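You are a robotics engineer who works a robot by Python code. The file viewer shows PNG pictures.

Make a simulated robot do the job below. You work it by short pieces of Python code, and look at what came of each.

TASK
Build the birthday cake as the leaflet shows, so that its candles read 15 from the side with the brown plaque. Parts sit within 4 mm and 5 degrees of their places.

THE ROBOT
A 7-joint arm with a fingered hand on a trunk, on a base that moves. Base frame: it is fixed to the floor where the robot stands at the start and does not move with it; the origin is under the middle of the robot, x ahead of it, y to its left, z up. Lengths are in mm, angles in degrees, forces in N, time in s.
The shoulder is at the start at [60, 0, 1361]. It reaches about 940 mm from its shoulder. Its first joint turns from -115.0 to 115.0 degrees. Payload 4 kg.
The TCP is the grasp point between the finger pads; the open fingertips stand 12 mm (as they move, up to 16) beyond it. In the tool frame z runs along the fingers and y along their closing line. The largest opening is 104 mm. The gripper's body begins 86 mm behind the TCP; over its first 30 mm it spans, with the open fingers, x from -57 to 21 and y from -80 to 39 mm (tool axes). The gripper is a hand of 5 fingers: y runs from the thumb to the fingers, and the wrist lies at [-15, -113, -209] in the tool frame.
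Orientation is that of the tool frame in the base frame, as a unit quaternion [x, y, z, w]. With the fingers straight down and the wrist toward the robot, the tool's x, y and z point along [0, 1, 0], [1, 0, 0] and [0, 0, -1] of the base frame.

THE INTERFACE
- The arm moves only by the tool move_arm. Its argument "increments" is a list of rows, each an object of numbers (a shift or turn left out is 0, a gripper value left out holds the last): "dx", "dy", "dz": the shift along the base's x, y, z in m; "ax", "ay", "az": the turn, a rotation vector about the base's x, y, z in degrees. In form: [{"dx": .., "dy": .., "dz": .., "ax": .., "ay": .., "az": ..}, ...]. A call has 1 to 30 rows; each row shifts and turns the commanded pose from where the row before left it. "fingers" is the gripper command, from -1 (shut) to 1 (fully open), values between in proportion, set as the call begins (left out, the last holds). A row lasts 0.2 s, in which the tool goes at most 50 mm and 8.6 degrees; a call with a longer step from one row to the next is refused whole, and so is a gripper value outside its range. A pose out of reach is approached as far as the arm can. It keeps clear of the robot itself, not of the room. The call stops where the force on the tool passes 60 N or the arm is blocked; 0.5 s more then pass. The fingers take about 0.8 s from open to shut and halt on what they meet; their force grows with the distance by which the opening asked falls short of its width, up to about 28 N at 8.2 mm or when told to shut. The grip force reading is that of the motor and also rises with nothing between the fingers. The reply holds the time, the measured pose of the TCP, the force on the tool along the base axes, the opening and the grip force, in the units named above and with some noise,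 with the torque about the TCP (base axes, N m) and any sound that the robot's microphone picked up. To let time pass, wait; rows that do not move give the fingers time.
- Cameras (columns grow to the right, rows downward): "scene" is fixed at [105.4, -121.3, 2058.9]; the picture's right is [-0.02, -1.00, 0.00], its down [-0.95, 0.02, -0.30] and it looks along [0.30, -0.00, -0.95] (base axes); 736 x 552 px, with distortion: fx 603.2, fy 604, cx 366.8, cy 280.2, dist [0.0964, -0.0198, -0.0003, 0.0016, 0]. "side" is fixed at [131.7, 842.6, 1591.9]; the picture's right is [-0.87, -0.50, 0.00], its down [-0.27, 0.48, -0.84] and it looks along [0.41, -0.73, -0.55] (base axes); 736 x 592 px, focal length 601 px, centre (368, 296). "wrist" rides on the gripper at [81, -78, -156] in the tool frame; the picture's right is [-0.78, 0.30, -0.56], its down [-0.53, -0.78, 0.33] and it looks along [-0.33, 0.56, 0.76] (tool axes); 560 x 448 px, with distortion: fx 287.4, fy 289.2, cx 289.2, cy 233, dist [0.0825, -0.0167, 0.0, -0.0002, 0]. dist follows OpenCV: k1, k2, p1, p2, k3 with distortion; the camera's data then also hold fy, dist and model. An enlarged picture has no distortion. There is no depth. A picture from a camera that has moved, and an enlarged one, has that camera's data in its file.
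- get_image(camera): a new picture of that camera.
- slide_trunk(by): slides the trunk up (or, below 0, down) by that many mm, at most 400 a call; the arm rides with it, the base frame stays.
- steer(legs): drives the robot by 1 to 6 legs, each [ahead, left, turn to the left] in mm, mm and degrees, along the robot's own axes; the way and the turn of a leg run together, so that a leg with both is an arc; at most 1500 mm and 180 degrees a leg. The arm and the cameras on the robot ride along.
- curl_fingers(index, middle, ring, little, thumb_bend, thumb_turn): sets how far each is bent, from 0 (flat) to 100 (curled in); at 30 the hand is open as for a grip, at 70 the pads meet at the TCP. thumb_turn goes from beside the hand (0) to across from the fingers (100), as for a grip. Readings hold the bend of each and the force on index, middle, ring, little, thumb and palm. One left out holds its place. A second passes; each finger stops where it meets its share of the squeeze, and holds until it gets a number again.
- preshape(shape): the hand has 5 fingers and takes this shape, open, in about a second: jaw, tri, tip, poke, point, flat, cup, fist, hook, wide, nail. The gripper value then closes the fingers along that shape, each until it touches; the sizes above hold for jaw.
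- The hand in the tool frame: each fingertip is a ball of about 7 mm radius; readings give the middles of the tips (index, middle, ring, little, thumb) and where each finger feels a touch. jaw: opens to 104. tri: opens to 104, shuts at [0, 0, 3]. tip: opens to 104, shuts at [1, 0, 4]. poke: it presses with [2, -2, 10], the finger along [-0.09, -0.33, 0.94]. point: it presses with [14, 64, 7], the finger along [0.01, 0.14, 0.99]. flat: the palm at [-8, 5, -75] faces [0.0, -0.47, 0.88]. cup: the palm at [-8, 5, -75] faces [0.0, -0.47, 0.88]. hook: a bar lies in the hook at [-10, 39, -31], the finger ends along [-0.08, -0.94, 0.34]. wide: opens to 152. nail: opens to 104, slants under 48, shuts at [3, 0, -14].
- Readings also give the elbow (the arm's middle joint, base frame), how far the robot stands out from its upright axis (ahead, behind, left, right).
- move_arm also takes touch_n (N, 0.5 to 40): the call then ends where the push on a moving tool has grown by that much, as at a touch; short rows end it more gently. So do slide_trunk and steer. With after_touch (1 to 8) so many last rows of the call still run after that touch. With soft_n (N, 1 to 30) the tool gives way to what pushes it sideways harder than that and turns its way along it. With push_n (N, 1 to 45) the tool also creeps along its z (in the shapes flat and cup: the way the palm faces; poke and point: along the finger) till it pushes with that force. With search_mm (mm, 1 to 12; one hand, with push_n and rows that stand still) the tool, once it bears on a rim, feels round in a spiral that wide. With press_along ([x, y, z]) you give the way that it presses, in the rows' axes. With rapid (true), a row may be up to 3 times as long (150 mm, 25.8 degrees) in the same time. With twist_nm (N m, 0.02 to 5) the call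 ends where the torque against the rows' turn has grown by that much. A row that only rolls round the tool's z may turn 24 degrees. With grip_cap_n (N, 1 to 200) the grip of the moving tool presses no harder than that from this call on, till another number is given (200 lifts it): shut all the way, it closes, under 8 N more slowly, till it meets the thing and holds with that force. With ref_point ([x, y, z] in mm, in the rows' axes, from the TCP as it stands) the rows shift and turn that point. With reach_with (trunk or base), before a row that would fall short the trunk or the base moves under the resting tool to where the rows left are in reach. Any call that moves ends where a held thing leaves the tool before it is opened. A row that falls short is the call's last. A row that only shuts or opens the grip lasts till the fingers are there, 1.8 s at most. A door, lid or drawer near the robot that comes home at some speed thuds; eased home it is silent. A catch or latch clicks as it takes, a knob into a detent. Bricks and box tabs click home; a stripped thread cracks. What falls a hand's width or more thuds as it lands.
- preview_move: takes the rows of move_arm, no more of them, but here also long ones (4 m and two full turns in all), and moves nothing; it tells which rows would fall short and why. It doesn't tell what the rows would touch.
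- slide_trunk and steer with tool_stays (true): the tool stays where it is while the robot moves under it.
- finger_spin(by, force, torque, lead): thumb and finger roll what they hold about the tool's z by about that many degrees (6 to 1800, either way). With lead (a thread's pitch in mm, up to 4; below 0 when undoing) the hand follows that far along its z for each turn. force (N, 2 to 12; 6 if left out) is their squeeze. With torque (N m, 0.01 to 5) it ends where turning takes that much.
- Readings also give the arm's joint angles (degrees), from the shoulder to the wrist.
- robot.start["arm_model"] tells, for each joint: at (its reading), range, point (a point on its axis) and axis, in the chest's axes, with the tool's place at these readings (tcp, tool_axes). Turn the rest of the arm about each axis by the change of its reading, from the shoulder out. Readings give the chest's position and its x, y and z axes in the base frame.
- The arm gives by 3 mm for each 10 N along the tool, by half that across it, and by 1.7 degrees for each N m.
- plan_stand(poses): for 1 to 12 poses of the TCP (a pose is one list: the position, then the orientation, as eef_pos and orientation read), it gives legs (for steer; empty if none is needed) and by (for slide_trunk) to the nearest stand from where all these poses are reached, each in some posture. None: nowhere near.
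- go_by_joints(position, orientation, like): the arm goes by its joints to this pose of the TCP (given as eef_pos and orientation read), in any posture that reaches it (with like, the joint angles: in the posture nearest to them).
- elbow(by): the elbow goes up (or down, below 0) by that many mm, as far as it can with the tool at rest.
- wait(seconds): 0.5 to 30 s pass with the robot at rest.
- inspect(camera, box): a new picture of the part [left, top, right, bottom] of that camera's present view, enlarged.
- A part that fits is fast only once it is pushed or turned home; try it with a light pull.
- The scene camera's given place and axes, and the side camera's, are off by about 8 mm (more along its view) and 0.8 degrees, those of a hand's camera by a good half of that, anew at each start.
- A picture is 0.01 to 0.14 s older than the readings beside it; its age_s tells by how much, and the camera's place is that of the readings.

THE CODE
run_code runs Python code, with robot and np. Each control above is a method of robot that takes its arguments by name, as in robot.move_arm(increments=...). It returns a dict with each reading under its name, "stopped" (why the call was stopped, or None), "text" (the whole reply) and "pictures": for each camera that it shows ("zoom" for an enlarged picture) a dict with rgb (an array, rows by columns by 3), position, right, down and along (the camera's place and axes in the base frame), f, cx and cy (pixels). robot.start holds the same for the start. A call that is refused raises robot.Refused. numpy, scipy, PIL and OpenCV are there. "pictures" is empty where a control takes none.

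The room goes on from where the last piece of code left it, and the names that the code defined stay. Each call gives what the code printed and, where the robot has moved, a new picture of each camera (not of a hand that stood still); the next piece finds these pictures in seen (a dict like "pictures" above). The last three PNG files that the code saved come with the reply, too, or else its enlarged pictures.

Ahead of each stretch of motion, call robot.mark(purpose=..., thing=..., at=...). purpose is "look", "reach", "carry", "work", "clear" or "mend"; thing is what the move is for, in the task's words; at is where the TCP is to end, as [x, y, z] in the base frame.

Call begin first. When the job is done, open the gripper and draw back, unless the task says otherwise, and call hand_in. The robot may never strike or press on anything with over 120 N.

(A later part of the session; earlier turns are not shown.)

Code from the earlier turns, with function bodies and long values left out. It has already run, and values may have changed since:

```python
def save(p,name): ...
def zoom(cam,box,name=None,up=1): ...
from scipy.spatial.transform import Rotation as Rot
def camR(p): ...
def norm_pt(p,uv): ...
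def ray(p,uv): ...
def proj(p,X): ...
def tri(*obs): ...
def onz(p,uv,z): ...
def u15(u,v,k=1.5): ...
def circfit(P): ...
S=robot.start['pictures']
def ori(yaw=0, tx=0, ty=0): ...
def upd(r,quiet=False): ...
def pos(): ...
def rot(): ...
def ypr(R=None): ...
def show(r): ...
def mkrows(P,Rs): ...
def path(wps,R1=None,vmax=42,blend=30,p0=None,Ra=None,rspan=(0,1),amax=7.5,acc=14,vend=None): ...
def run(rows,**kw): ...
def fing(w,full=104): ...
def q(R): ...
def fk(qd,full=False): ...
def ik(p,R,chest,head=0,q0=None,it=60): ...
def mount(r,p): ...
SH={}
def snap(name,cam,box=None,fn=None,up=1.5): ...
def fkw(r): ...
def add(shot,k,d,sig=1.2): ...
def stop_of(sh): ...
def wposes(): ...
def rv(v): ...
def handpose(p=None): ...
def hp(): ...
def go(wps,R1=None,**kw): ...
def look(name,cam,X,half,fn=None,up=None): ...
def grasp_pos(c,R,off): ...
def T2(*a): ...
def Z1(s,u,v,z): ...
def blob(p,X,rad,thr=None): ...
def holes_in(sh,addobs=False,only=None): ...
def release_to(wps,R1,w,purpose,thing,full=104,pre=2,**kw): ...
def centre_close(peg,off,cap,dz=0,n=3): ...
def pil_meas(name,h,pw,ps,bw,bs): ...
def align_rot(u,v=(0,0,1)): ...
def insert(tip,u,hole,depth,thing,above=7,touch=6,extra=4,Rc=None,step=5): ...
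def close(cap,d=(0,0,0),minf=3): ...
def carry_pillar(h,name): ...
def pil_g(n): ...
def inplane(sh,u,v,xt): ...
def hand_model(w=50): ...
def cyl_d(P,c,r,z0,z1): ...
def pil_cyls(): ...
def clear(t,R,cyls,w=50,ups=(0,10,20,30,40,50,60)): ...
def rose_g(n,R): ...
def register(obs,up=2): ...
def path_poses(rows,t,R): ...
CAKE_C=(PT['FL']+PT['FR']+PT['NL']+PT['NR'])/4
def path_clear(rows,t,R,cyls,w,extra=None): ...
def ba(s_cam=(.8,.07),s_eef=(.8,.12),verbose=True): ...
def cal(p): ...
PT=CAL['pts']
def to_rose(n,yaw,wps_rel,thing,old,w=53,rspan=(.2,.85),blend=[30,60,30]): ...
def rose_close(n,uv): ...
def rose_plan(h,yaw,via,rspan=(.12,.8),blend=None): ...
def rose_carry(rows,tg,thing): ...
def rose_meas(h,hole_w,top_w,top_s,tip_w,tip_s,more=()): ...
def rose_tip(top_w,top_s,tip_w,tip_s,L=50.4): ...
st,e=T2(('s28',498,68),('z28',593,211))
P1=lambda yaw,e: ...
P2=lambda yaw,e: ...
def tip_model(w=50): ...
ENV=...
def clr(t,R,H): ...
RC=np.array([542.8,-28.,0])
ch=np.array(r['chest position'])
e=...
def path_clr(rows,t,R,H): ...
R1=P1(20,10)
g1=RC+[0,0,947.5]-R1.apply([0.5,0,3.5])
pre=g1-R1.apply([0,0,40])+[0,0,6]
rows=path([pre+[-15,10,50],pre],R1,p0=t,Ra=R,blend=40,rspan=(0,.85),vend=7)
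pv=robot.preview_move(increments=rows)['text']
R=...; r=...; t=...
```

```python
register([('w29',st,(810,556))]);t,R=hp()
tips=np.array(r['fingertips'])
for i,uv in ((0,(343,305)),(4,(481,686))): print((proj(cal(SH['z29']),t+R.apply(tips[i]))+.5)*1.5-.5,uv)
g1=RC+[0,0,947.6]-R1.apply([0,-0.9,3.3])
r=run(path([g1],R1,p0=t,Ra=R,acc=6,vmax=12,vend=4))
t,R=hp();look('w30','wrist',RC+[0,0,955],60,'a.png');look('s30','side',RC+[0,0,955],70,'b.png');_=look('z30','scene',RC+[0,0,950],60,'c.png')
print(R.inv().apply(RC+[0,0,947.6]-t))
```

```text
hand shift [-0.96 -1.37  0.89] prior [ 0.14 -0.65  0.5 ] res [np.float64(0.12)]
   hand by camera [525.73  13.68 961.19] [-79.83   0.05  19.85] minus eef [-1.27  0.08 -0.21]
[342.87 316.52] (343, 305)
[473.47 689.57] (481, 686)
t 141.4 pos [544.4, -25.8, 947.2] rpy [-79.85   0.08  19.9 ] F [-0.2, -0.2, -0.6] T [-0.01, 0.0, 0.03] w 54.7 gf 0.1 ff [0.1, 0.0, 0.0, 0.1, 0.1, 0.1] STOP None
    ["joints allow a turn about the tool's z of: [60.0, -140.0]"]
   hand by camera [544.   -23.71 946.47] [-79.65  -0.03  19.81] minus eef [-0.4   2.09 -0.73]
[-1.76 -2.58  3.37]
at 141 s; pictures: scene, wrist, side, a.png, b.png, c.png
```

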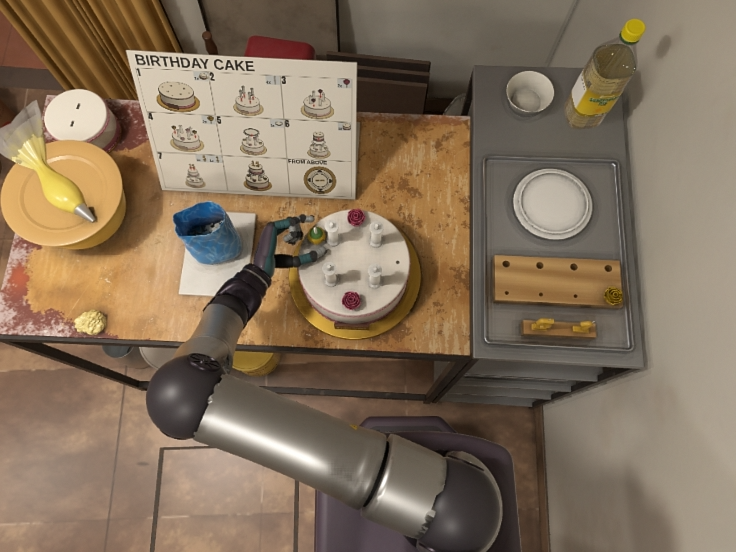

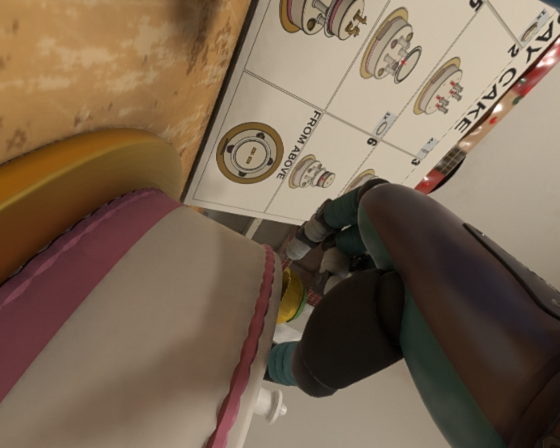

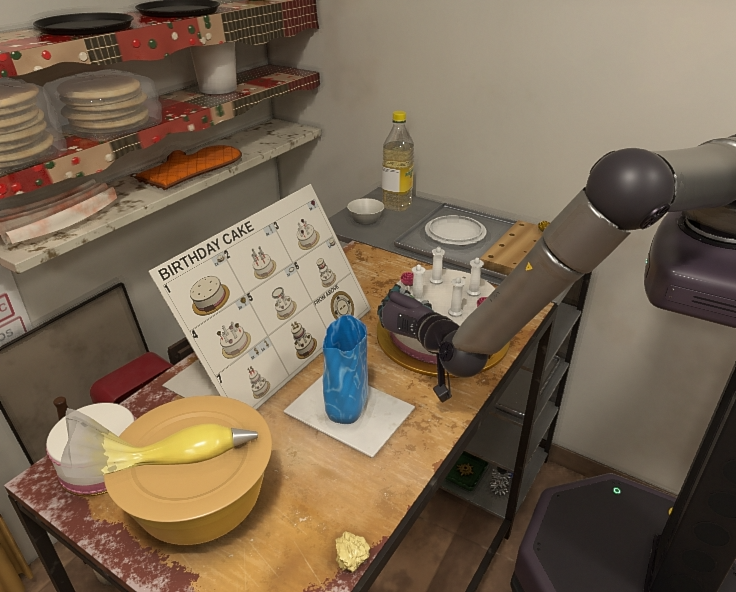

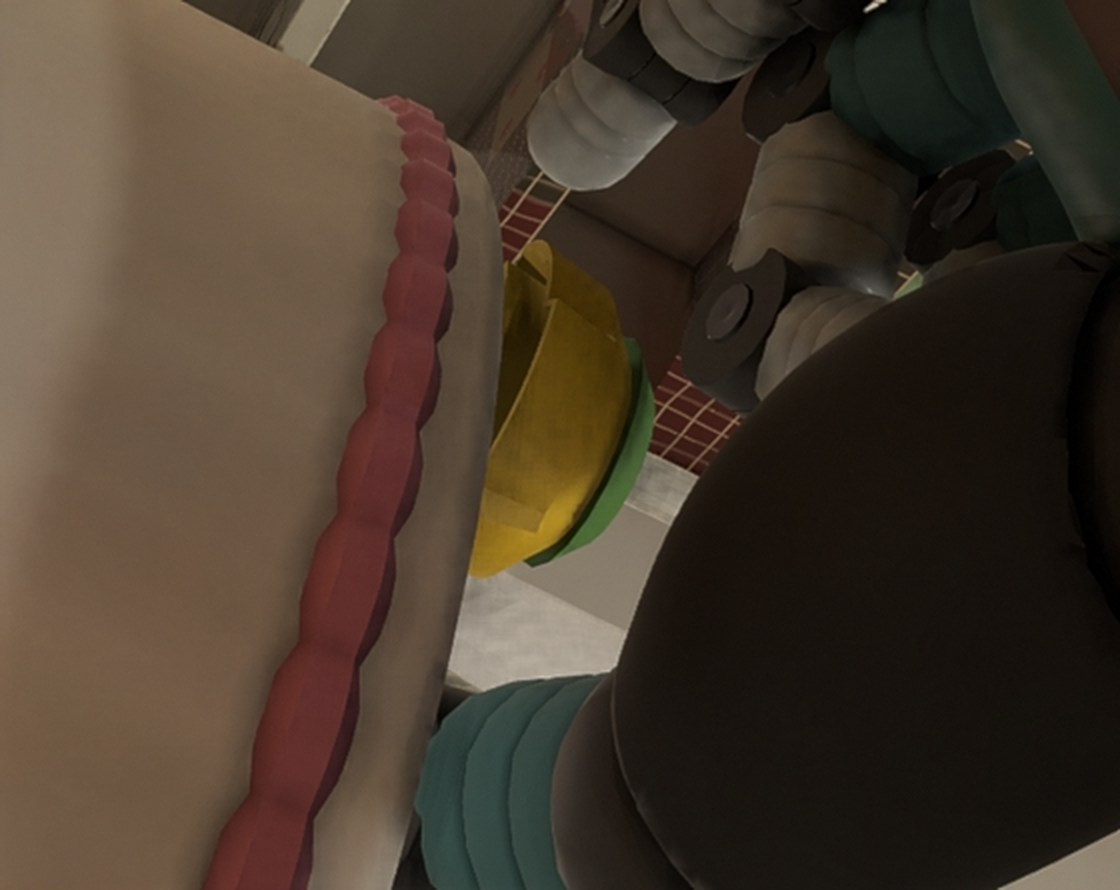

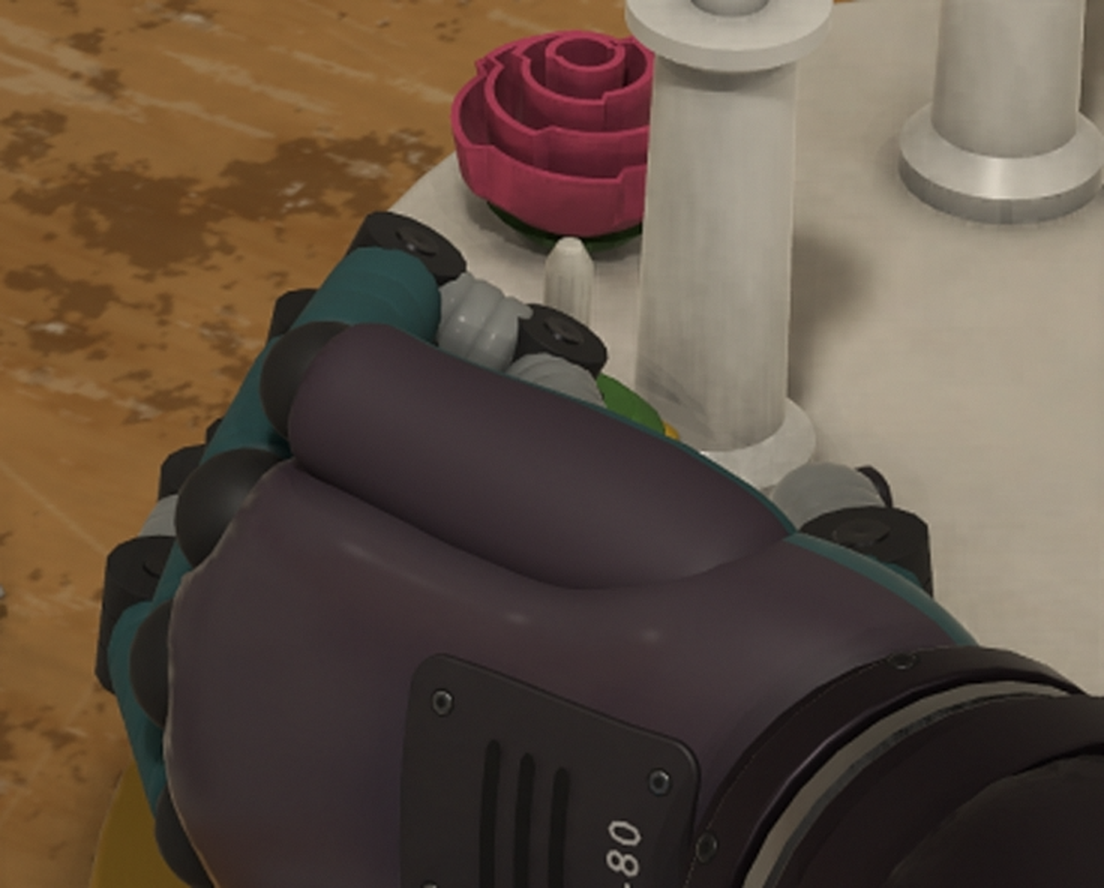

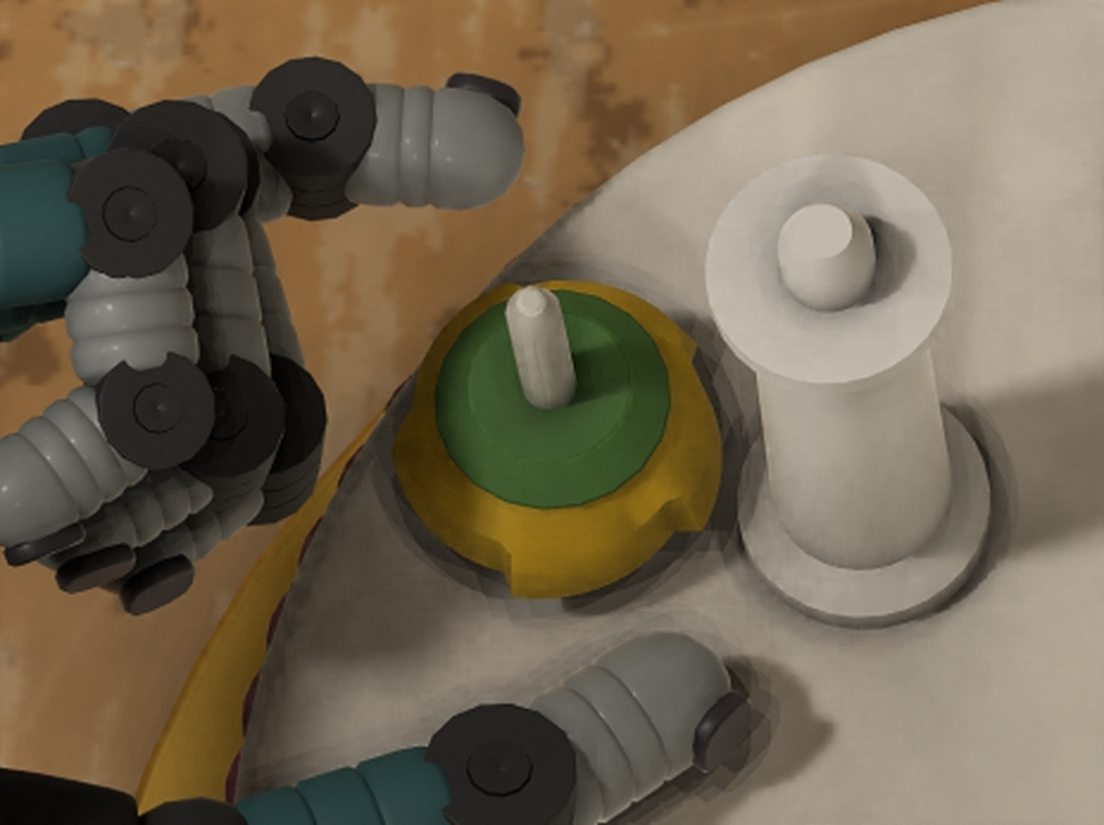

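```python
d=R.apply([-0.8,-1.2,-0.3])
r=close(10,d)
t,R=hp();look('z31','scene',RC+[0,0,950],60,'a.png')
if r['finger forces'][4]>3 and r['gripper_width']>22:
    r=run(path([t+[-2,6,14],t+[-14,32,45]],R,p0=t,Ra=R,acc=6,blend=10));print(r['fingertips'])
    t,R=hp();look('w31','wrist',t+[0,0,10],60,'b.png');_=look('z31b','scene',t,60,'c.png')
```

```text
t 143.2 pos [543.6, -24.8, 949.7] rpy [-79.85   0.08  19.9 ] F [-0.1, 0.2, 0.2] T [-0.01, -0.04, -0.01] w 29.0 gf 10.0 ff [9.6, 0.1, 0.1, 0.1, 9.7, 0.0] STOP None
    ['mean force: [-0.02, -0.1, 0.01]', 'touch: [[0.6, 15.0, 4.2], -, -, -, [-0.1, -18.1, 3.1]]', "joints allow a turn about the tool's z of: [60.0, -140.0]"]
[[-0.1, 19.5, 4.4], [-7.9, -3.6, -50.2], [-24.8, -6.9, -58.9], [-36.6, -7.5, -64.7], [0.2, -22.8, 2.4]]
   hand by camera [542.64 -24.19 947.51] [-79.78  -0.06  19.91] minus eef [-0.96  0.61 -2.19]
t 145.1 pos [528.0, 5.6, 993.3] rpy [-79.85   0.08  19.9 ] F [0.2, 0.2, -0.7] T [0.02, -0.01, 0.0] w 28.9 gf 10.2 ff [9.8, 0.0, 0.1, 0.1, 10.0, 0.1] STOP None
    ['touch: [[1.3, 15.4, 4.6], -, -, -, [1.3, -18.9, 3.2]]', "joints allow a turn about the tool's z of: [80.0, -140.0]"]
[[-0.1, 19.5, 4.4], [-8.9, -1.7, -58.2], [-25.3, -5.5, -64.9], [-37.0, -6.3, -69.8], [0.2, -22.8, 2.4]]
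   hand by camera [528.53   8.2  993.78] [-79.86  -0.1   19.93] minus eef [0.53 2.6  0.48]
at 145 s; pictures: scene, wrist, side, a.png, b.png, c.png
```

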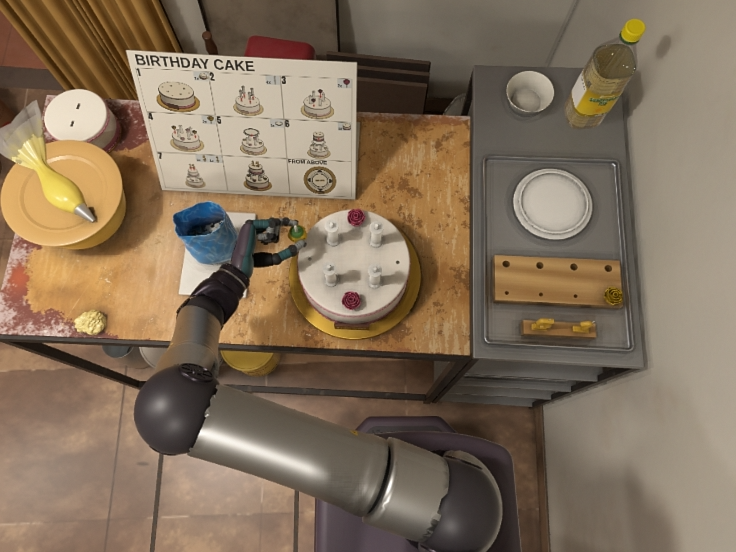

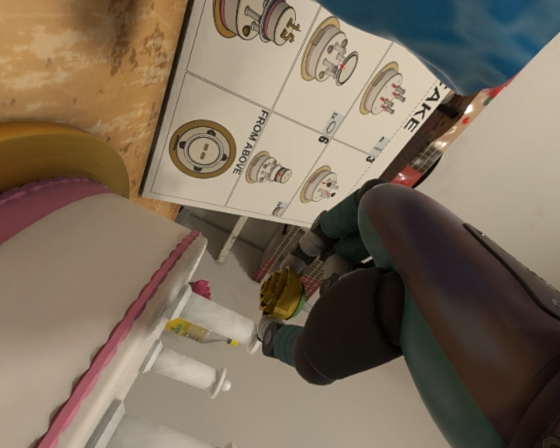

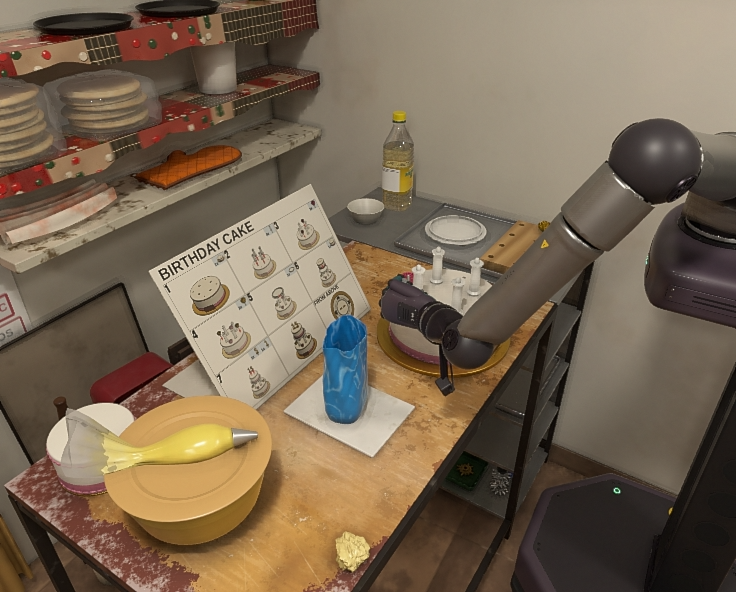

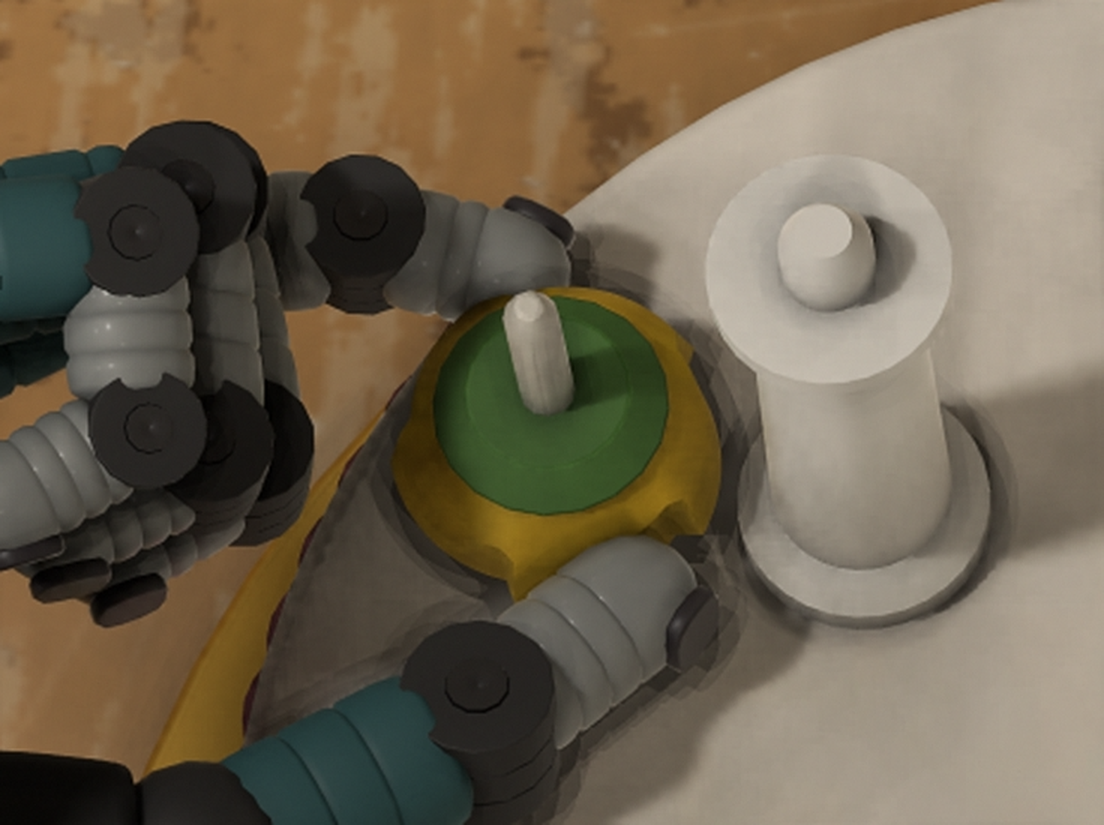

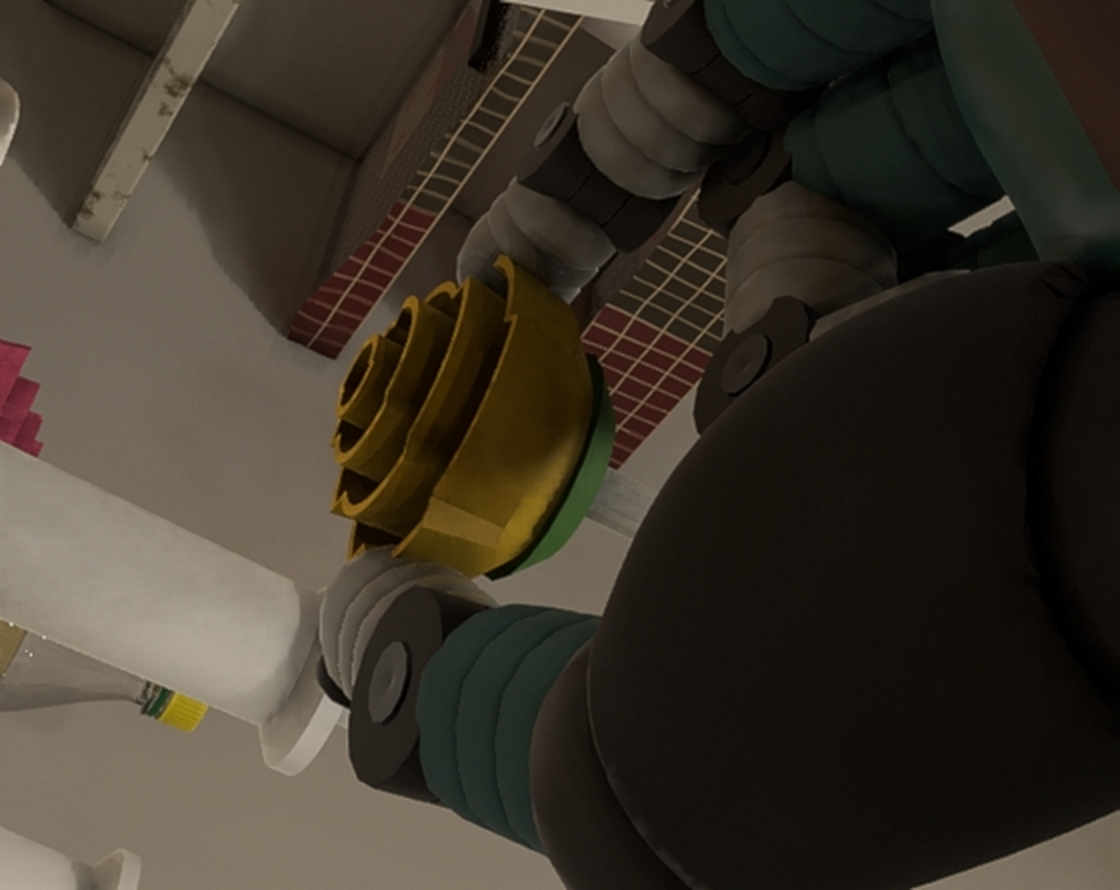

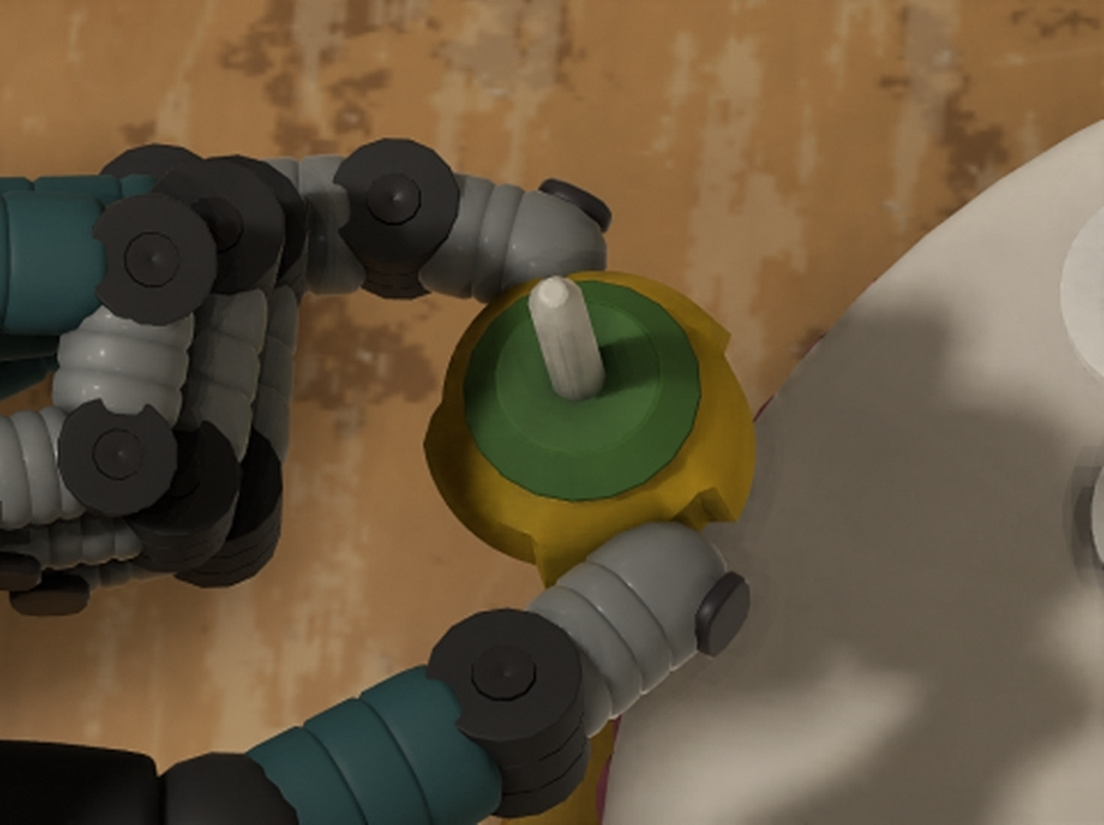

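```python
ENV.pop('rose',None)
RT=np.array([(0,-1.3,3.3,18),(-20,-1.3,-0.3,4),(-36,-1.3,-3.1,3)],float)
HM=np.r_[tip_model(30),RT]
tipT=np.array([-38,-1.3,-3.4])
for yaw in (-20,-14,-8):
  for e in (-8,-4,0):
    Rq=P2(yaw,e)
    print(yaw,e,[ {k:v for k,v in clr(PT['R']+[0,0,-dd]-Rq.apply(tipT),Rq,tip_model(30)).items() if k in('cake','rack','table','pil')} for dd in (12,22)])
R2=P2(-14,-2);hov=PT['R']+[0,-6,30]-R2.apply(tipT)
t,R=handpose()
rows=path([t+[-20,-10,105],hov+[0,-25,95],hov],R2,p0=t,Ra=R,blend=[70,60],rspan=(.08,.85),vend=7,amax=8)
print(len(rows),path_clr(rows,t,R,HM),[ypr(b_).round() for a_,b_ in path_poses(rows,t,R)][::4])
print(robot.preview_move(increments=rows[:30])['text'])
```

```text
-20 -8 [{'pil': 26, 'cake': 1, 'table': 32, 'rack': 69}, {'pil': 25, 'cake': -4, 'table': 22, 'rack': 66}]
-20 -4 [{'pil': 24, 'cake': 0, 'table': 46, 'rack': 69}, {'pil': 23, 'cake': -4, 'table': 36, 'rack': 69}]
-20 0 [{'pil': 22, 'cake': 0, 'table': 60, 'rack': 72}, {'pil': 21, 'cake': -3, 'table': 50, 'rack': 71}]
-14 -8 [{'pil': 27, 'cake': 2, 'table': 30, 'rack': 46}, {'pil': 26, 'cake': -4, 'table': 20, 'rack': 46}]
-14 -4 [{'pil': 25, 'cake': 1, 'table': 44, 'rack': 46}, {'pil': 24, 'cake': -4, 'table': 34, 'rack': 46}]
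-14 0 [{'pil': 23, 'cake': 0, 'table': 59, 'rack': 49}, {'pil': 22, 'cake': -2, 'table': 49, 'rack': 48}]
-8 -8 [{'pil': 29, 'cake': 2, 'table': 30, 'rack': 25}, {'pil': 28, 'cake': -3, 'table': 20, 'rack': 25}]
-8 -4 [{'pil': 27, 'cake': 1, 'table': 44, 'rack': 25}, {'pil': 26, 'cake': -3, 'table': 34, 'rack': 25}]
-8 0 [{'pil': 25, 'cake': 0, 'table': 59, 'rack': 29}, {'pil': 24, 'cake': -2, 'table': 49, 'rack': 27}]
33 {'pil': 27, 'cake': 24, 'board': 103, 'table': 70, 'marble': 67, 'bag': 31, 'roses': 90, 'rack': 57} [array([-80.,  -0.,  20.]), array([-70.,  -3.,  19.]), array([-39., -11.,  15.]), array([ -8., -15.,   7.]), array([ 24., -15.,  -2.]), array([ 56., -10., -10.]), array([ 86.,  -2., -14.]), array([ 92.,  -0., -14.]), array([ 92.,  -0., -14.])]
every row is in reach
fingertips at the last pose, as now bent (base frame): [[510.0, -196.0, 1015.0], [474.0, -252.0, 1004.0], [470.0, -257.0, 987.0], [467.0, -262.0, 975.0], [469.0, -187.0, 1015.0]]
at 145 s; pictures: scene, wrist, side
```

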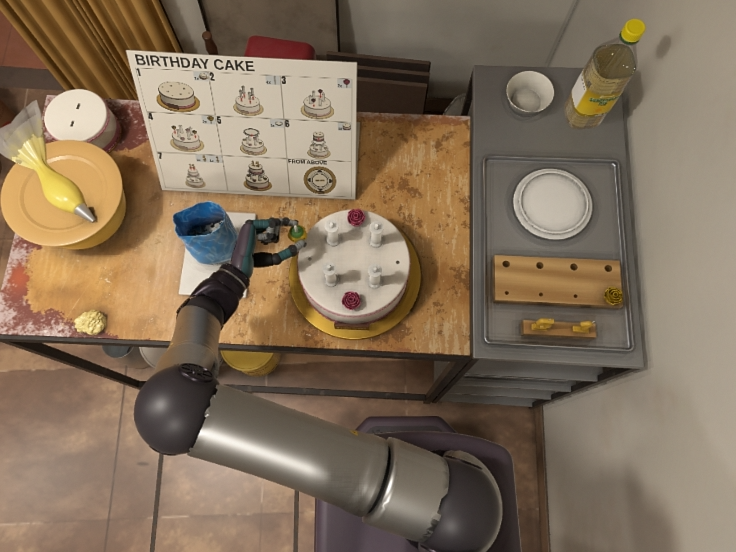

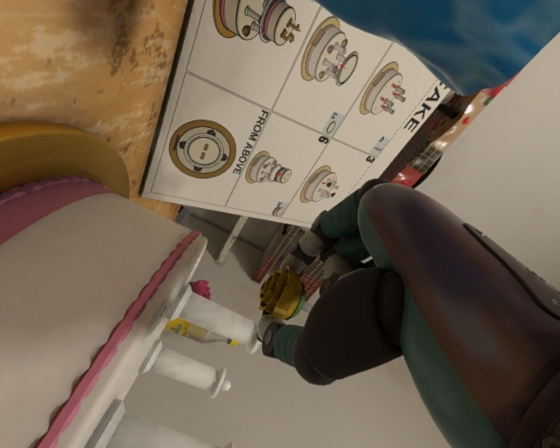

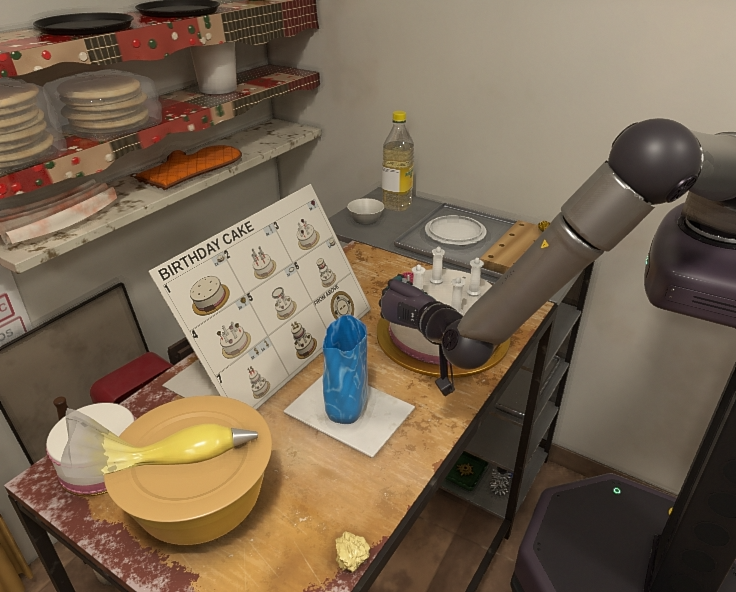

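```python
R2=P2(-14,-4);hov=PT['R']+[0,-8,55]-R2.apply(tipT)
rows=path([t+[-20,-10,105],hov+[0,-15,70],hov],R2,p0=t,Ra=R,blend=[70,60],rspan=(.07,.95),vend=9,amax=8)
print(len(rows),path_clr(rows,t,R,HM));pv=robot.preview_move(increments=rows[:30])['text'];print(pv.split('\n')[0])
if pv.startswith('every') and len(rows)<=30:
    robot.mark(purpose='mend',thing='yellow rose',at=list(map(float,hov)))
    r=run(rows);print(r['joint angles'],r['elbow'],r['fingertips'])
    t,R=hp();look('w32','wrist',t+[0,0,-25],75,'a.png');look('s32','side',t+[0,0,-35],90,'b.png');_=look('z32','scene',t+[0,0,-20],90,'c.png')
```

```text
29 {'pil': 34, 'cake': 41, 'board': 126, 'table': 70, 'marble': 67, 'bag': 31, 'roses': 90, 'rack': 65}
every row is in reach
t 153.5 pos [491.0, -196.3, 1030.2] rpy [ 93.7   -0.01 -14.02] F [-0.8, 0.3, 0.1] T [0.01, 0.01, 0.0] w 28.1 gf 9.7 ff [9.9, 0.1, 0.1, 0.0, 9.9, 0.1] STOP None
    ['touch: [[1.1, 14.7, 4.0], -, -, -, [0.2, -17.2, 2.9]]', "joints allow a turn about the tool's z of: [60.0, -310.0]"]
[22.5, 72.3, -4.6, 112.8, -63.4, -99.2, 89.7] [365.4, -360.9, 1347.6] [[-0.1, 19.5, 4.4], [-8.9, -1.7, -58.2], [-25.3, -5.5, -64.9], [-37.0, -6.3, -69.8], [0.2, -22.8, 2.4]]
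   hand by camera [ 490.26 -196.68 1028.4 ] [ 93.74   0.02 -14.05] minus eef [-0.74 -0.38 -1.8 ]
at 153 s; pictures: scene, wrist, side, a.png, b.png, c.png
```

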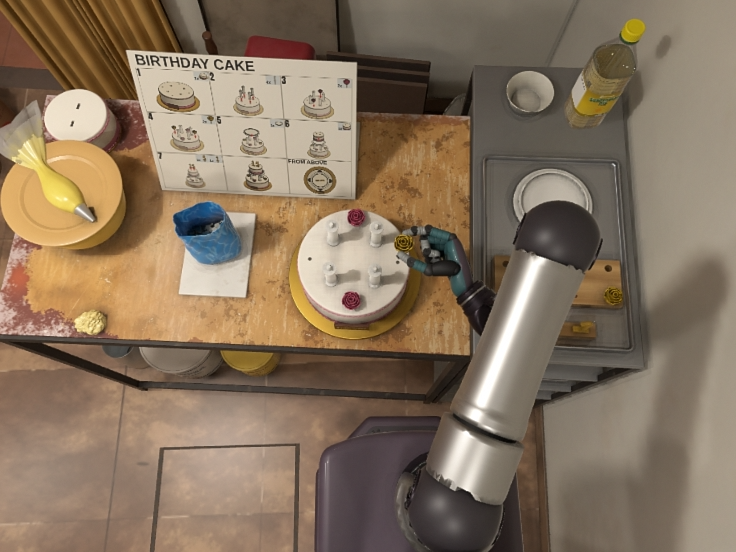

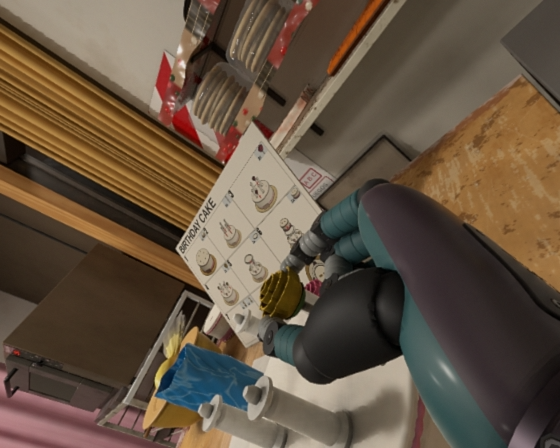

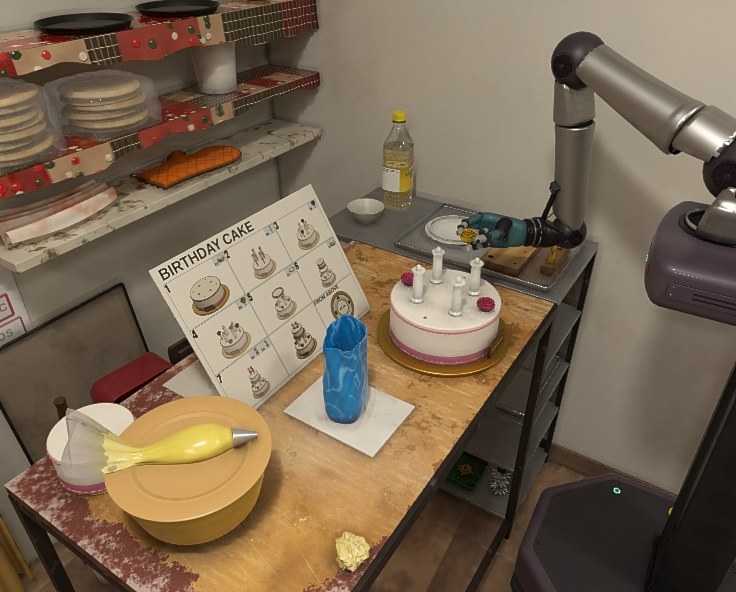

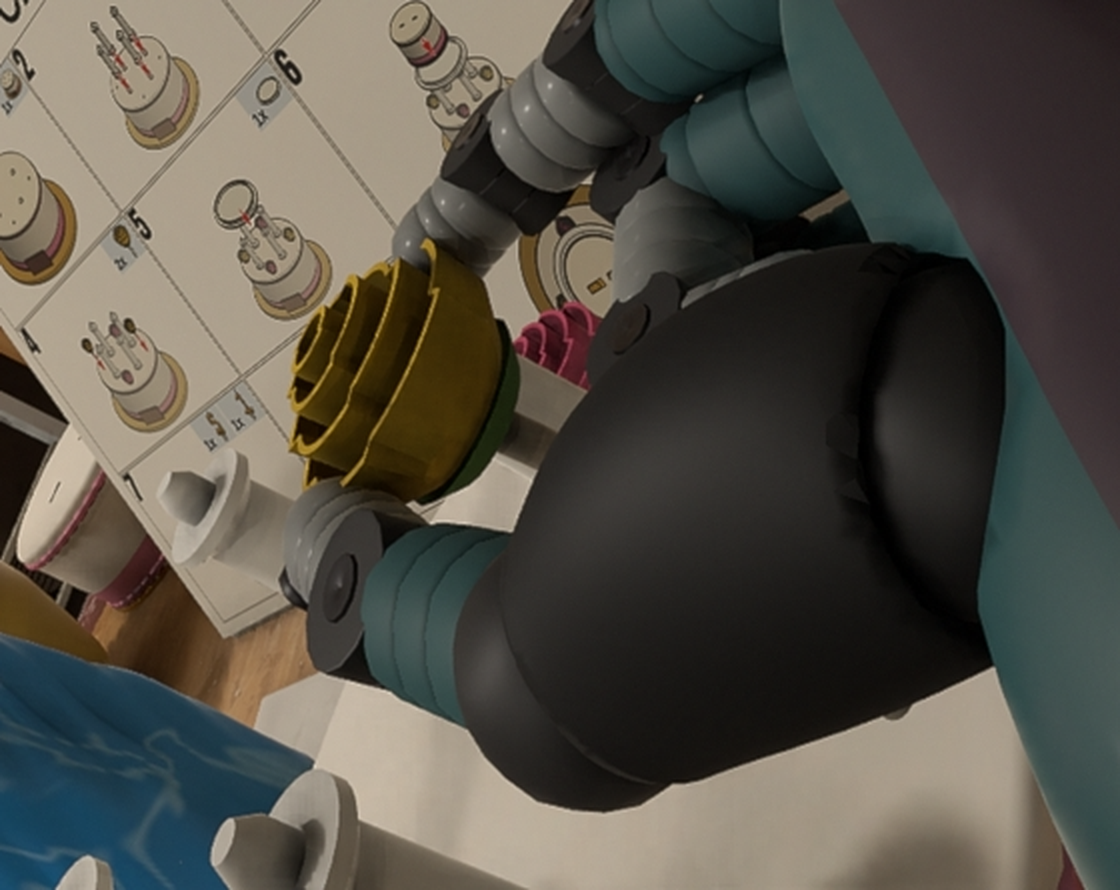

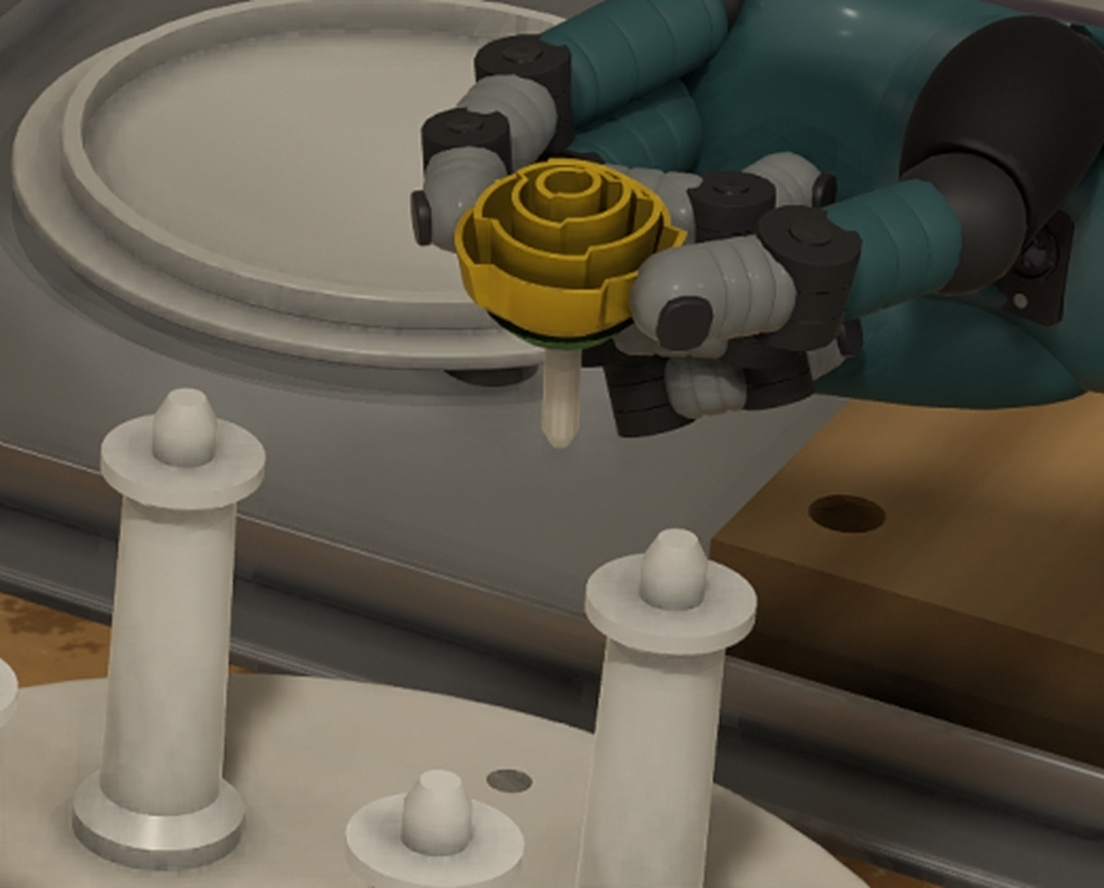

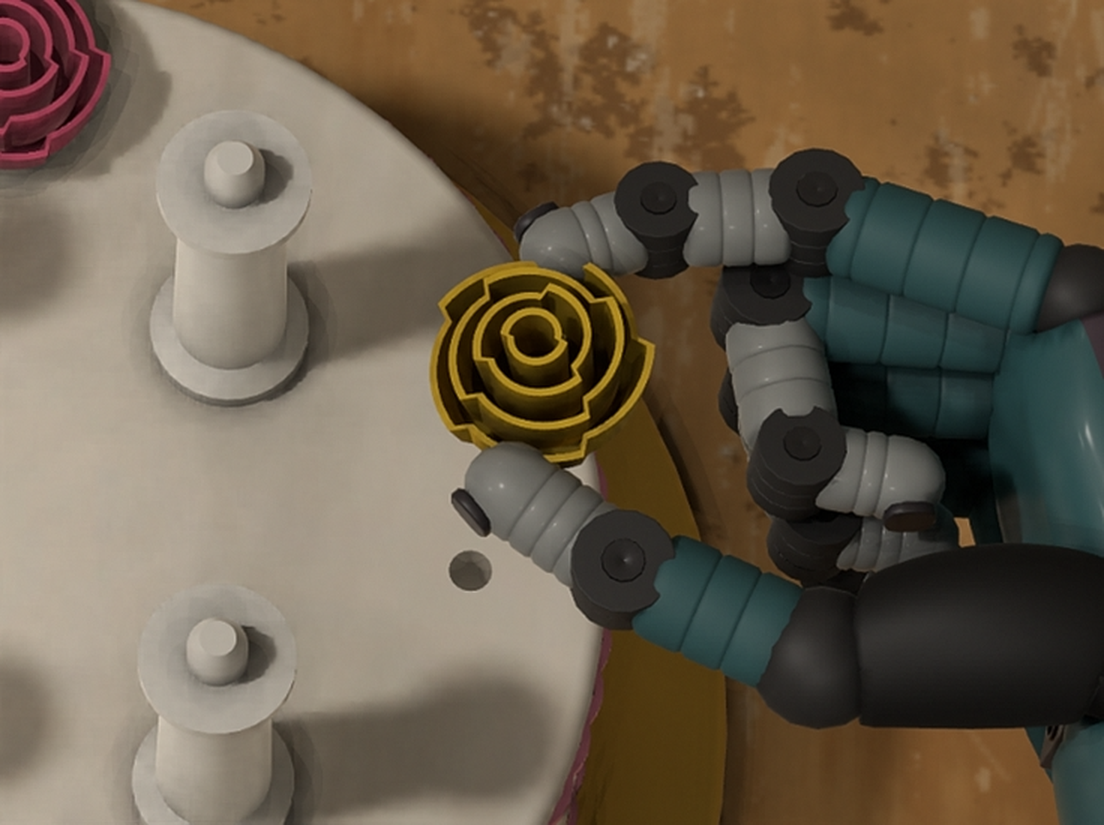

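```python
def tip_from(a,sh,uv,b0,L=50.2,s_prior=1.0):
    o,d=ray(cal(SH[sh]),u15(*uv,1.5));s0=(b0-o)@d
    ss=np.linspace(s0-8,s0+8,321);c=[((s-s0)/s_prior)**2+((np.linalg.norm(o+d*s-a)-L)/.4)**2 for s in ss];return o+d*ss[np.argmin(c)]
a,e=T2(('s32',568,183),('z32',534,337));uT=R1.inv().apply([0,0,-1]);u0=R.apply(uT)
b0=a-50.2*u0;b=tip_from(a,'s32',(560,444),b0,s_prior=5);print(a,e,'rigid',b0,'seen',b,np.degrees(u0[:2]),np.degrees((a-b)[:2]/50.2))
print(Z1('s32',509,781,PT['R'][2])-PT['R'],Z1('z32',470.5,570,PT['R'][2])-PT['R'])
b=tip_from(a,'s32',(560,444),b0)
d=PT['R']+[0,0,4.5]-b;print(d)
robot.mark(purpose='mend',thing='yellow rose',at=list(map(float,t+d)))
r=run(path([t+d*[1,1,.6],t+d],R,p0=t,Ra=R,acc=7,vmax=14,vend=3.5,blend=15));print(r['elbow'])
t,R=hp();look('s33','side',PT['R']+[0,0,22],55,'a.png');_=look('z33','scene',PT['R']+[0,-15,30],70,'b.png');_=look('s33w','side',[330,-350,930],130,'c.png')
```

```text
[ 490.61 -190.99 1043.71] [0.13 0.13] rigid [ 489.27 -196.29  993.8 ] seen [ 489.57 -196.89  993.87] [1.54 6.05] [1.19 6.73]
[-0.26  0.25  0.  ] [ 0.05 -0.07  0.  ]
[ -0.55  10.76 -53.61]
t 155.2 pos [488.2, -186.7, 976.1] rpy [ 93.81   0.   -13.91] F [-0.4, 0.5, 0.1] T [-0.02, 0.03, -0.02] w 28.1 gf 9.8 ff [9.9, 0.0, 0.1, 0.0, 9.9, 0.0] STOP None
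    ['touch: [[0.6, 15.1, 3.6], -, -, -, [0.5, -16.0, 2.8]]', "joints allow a turn about the tool's z of: [70.0, -300.0]"]
[377.2, -362.0, 1294.6]
   hand by camera [ 489.28 -184.32  974.34] [ 93.75   0.01 -13.97] minus eef [ 1.08  2.38 -1.76]
at 155 s; pictures: scene, wrist, side, a.png, b.png, c.png
```

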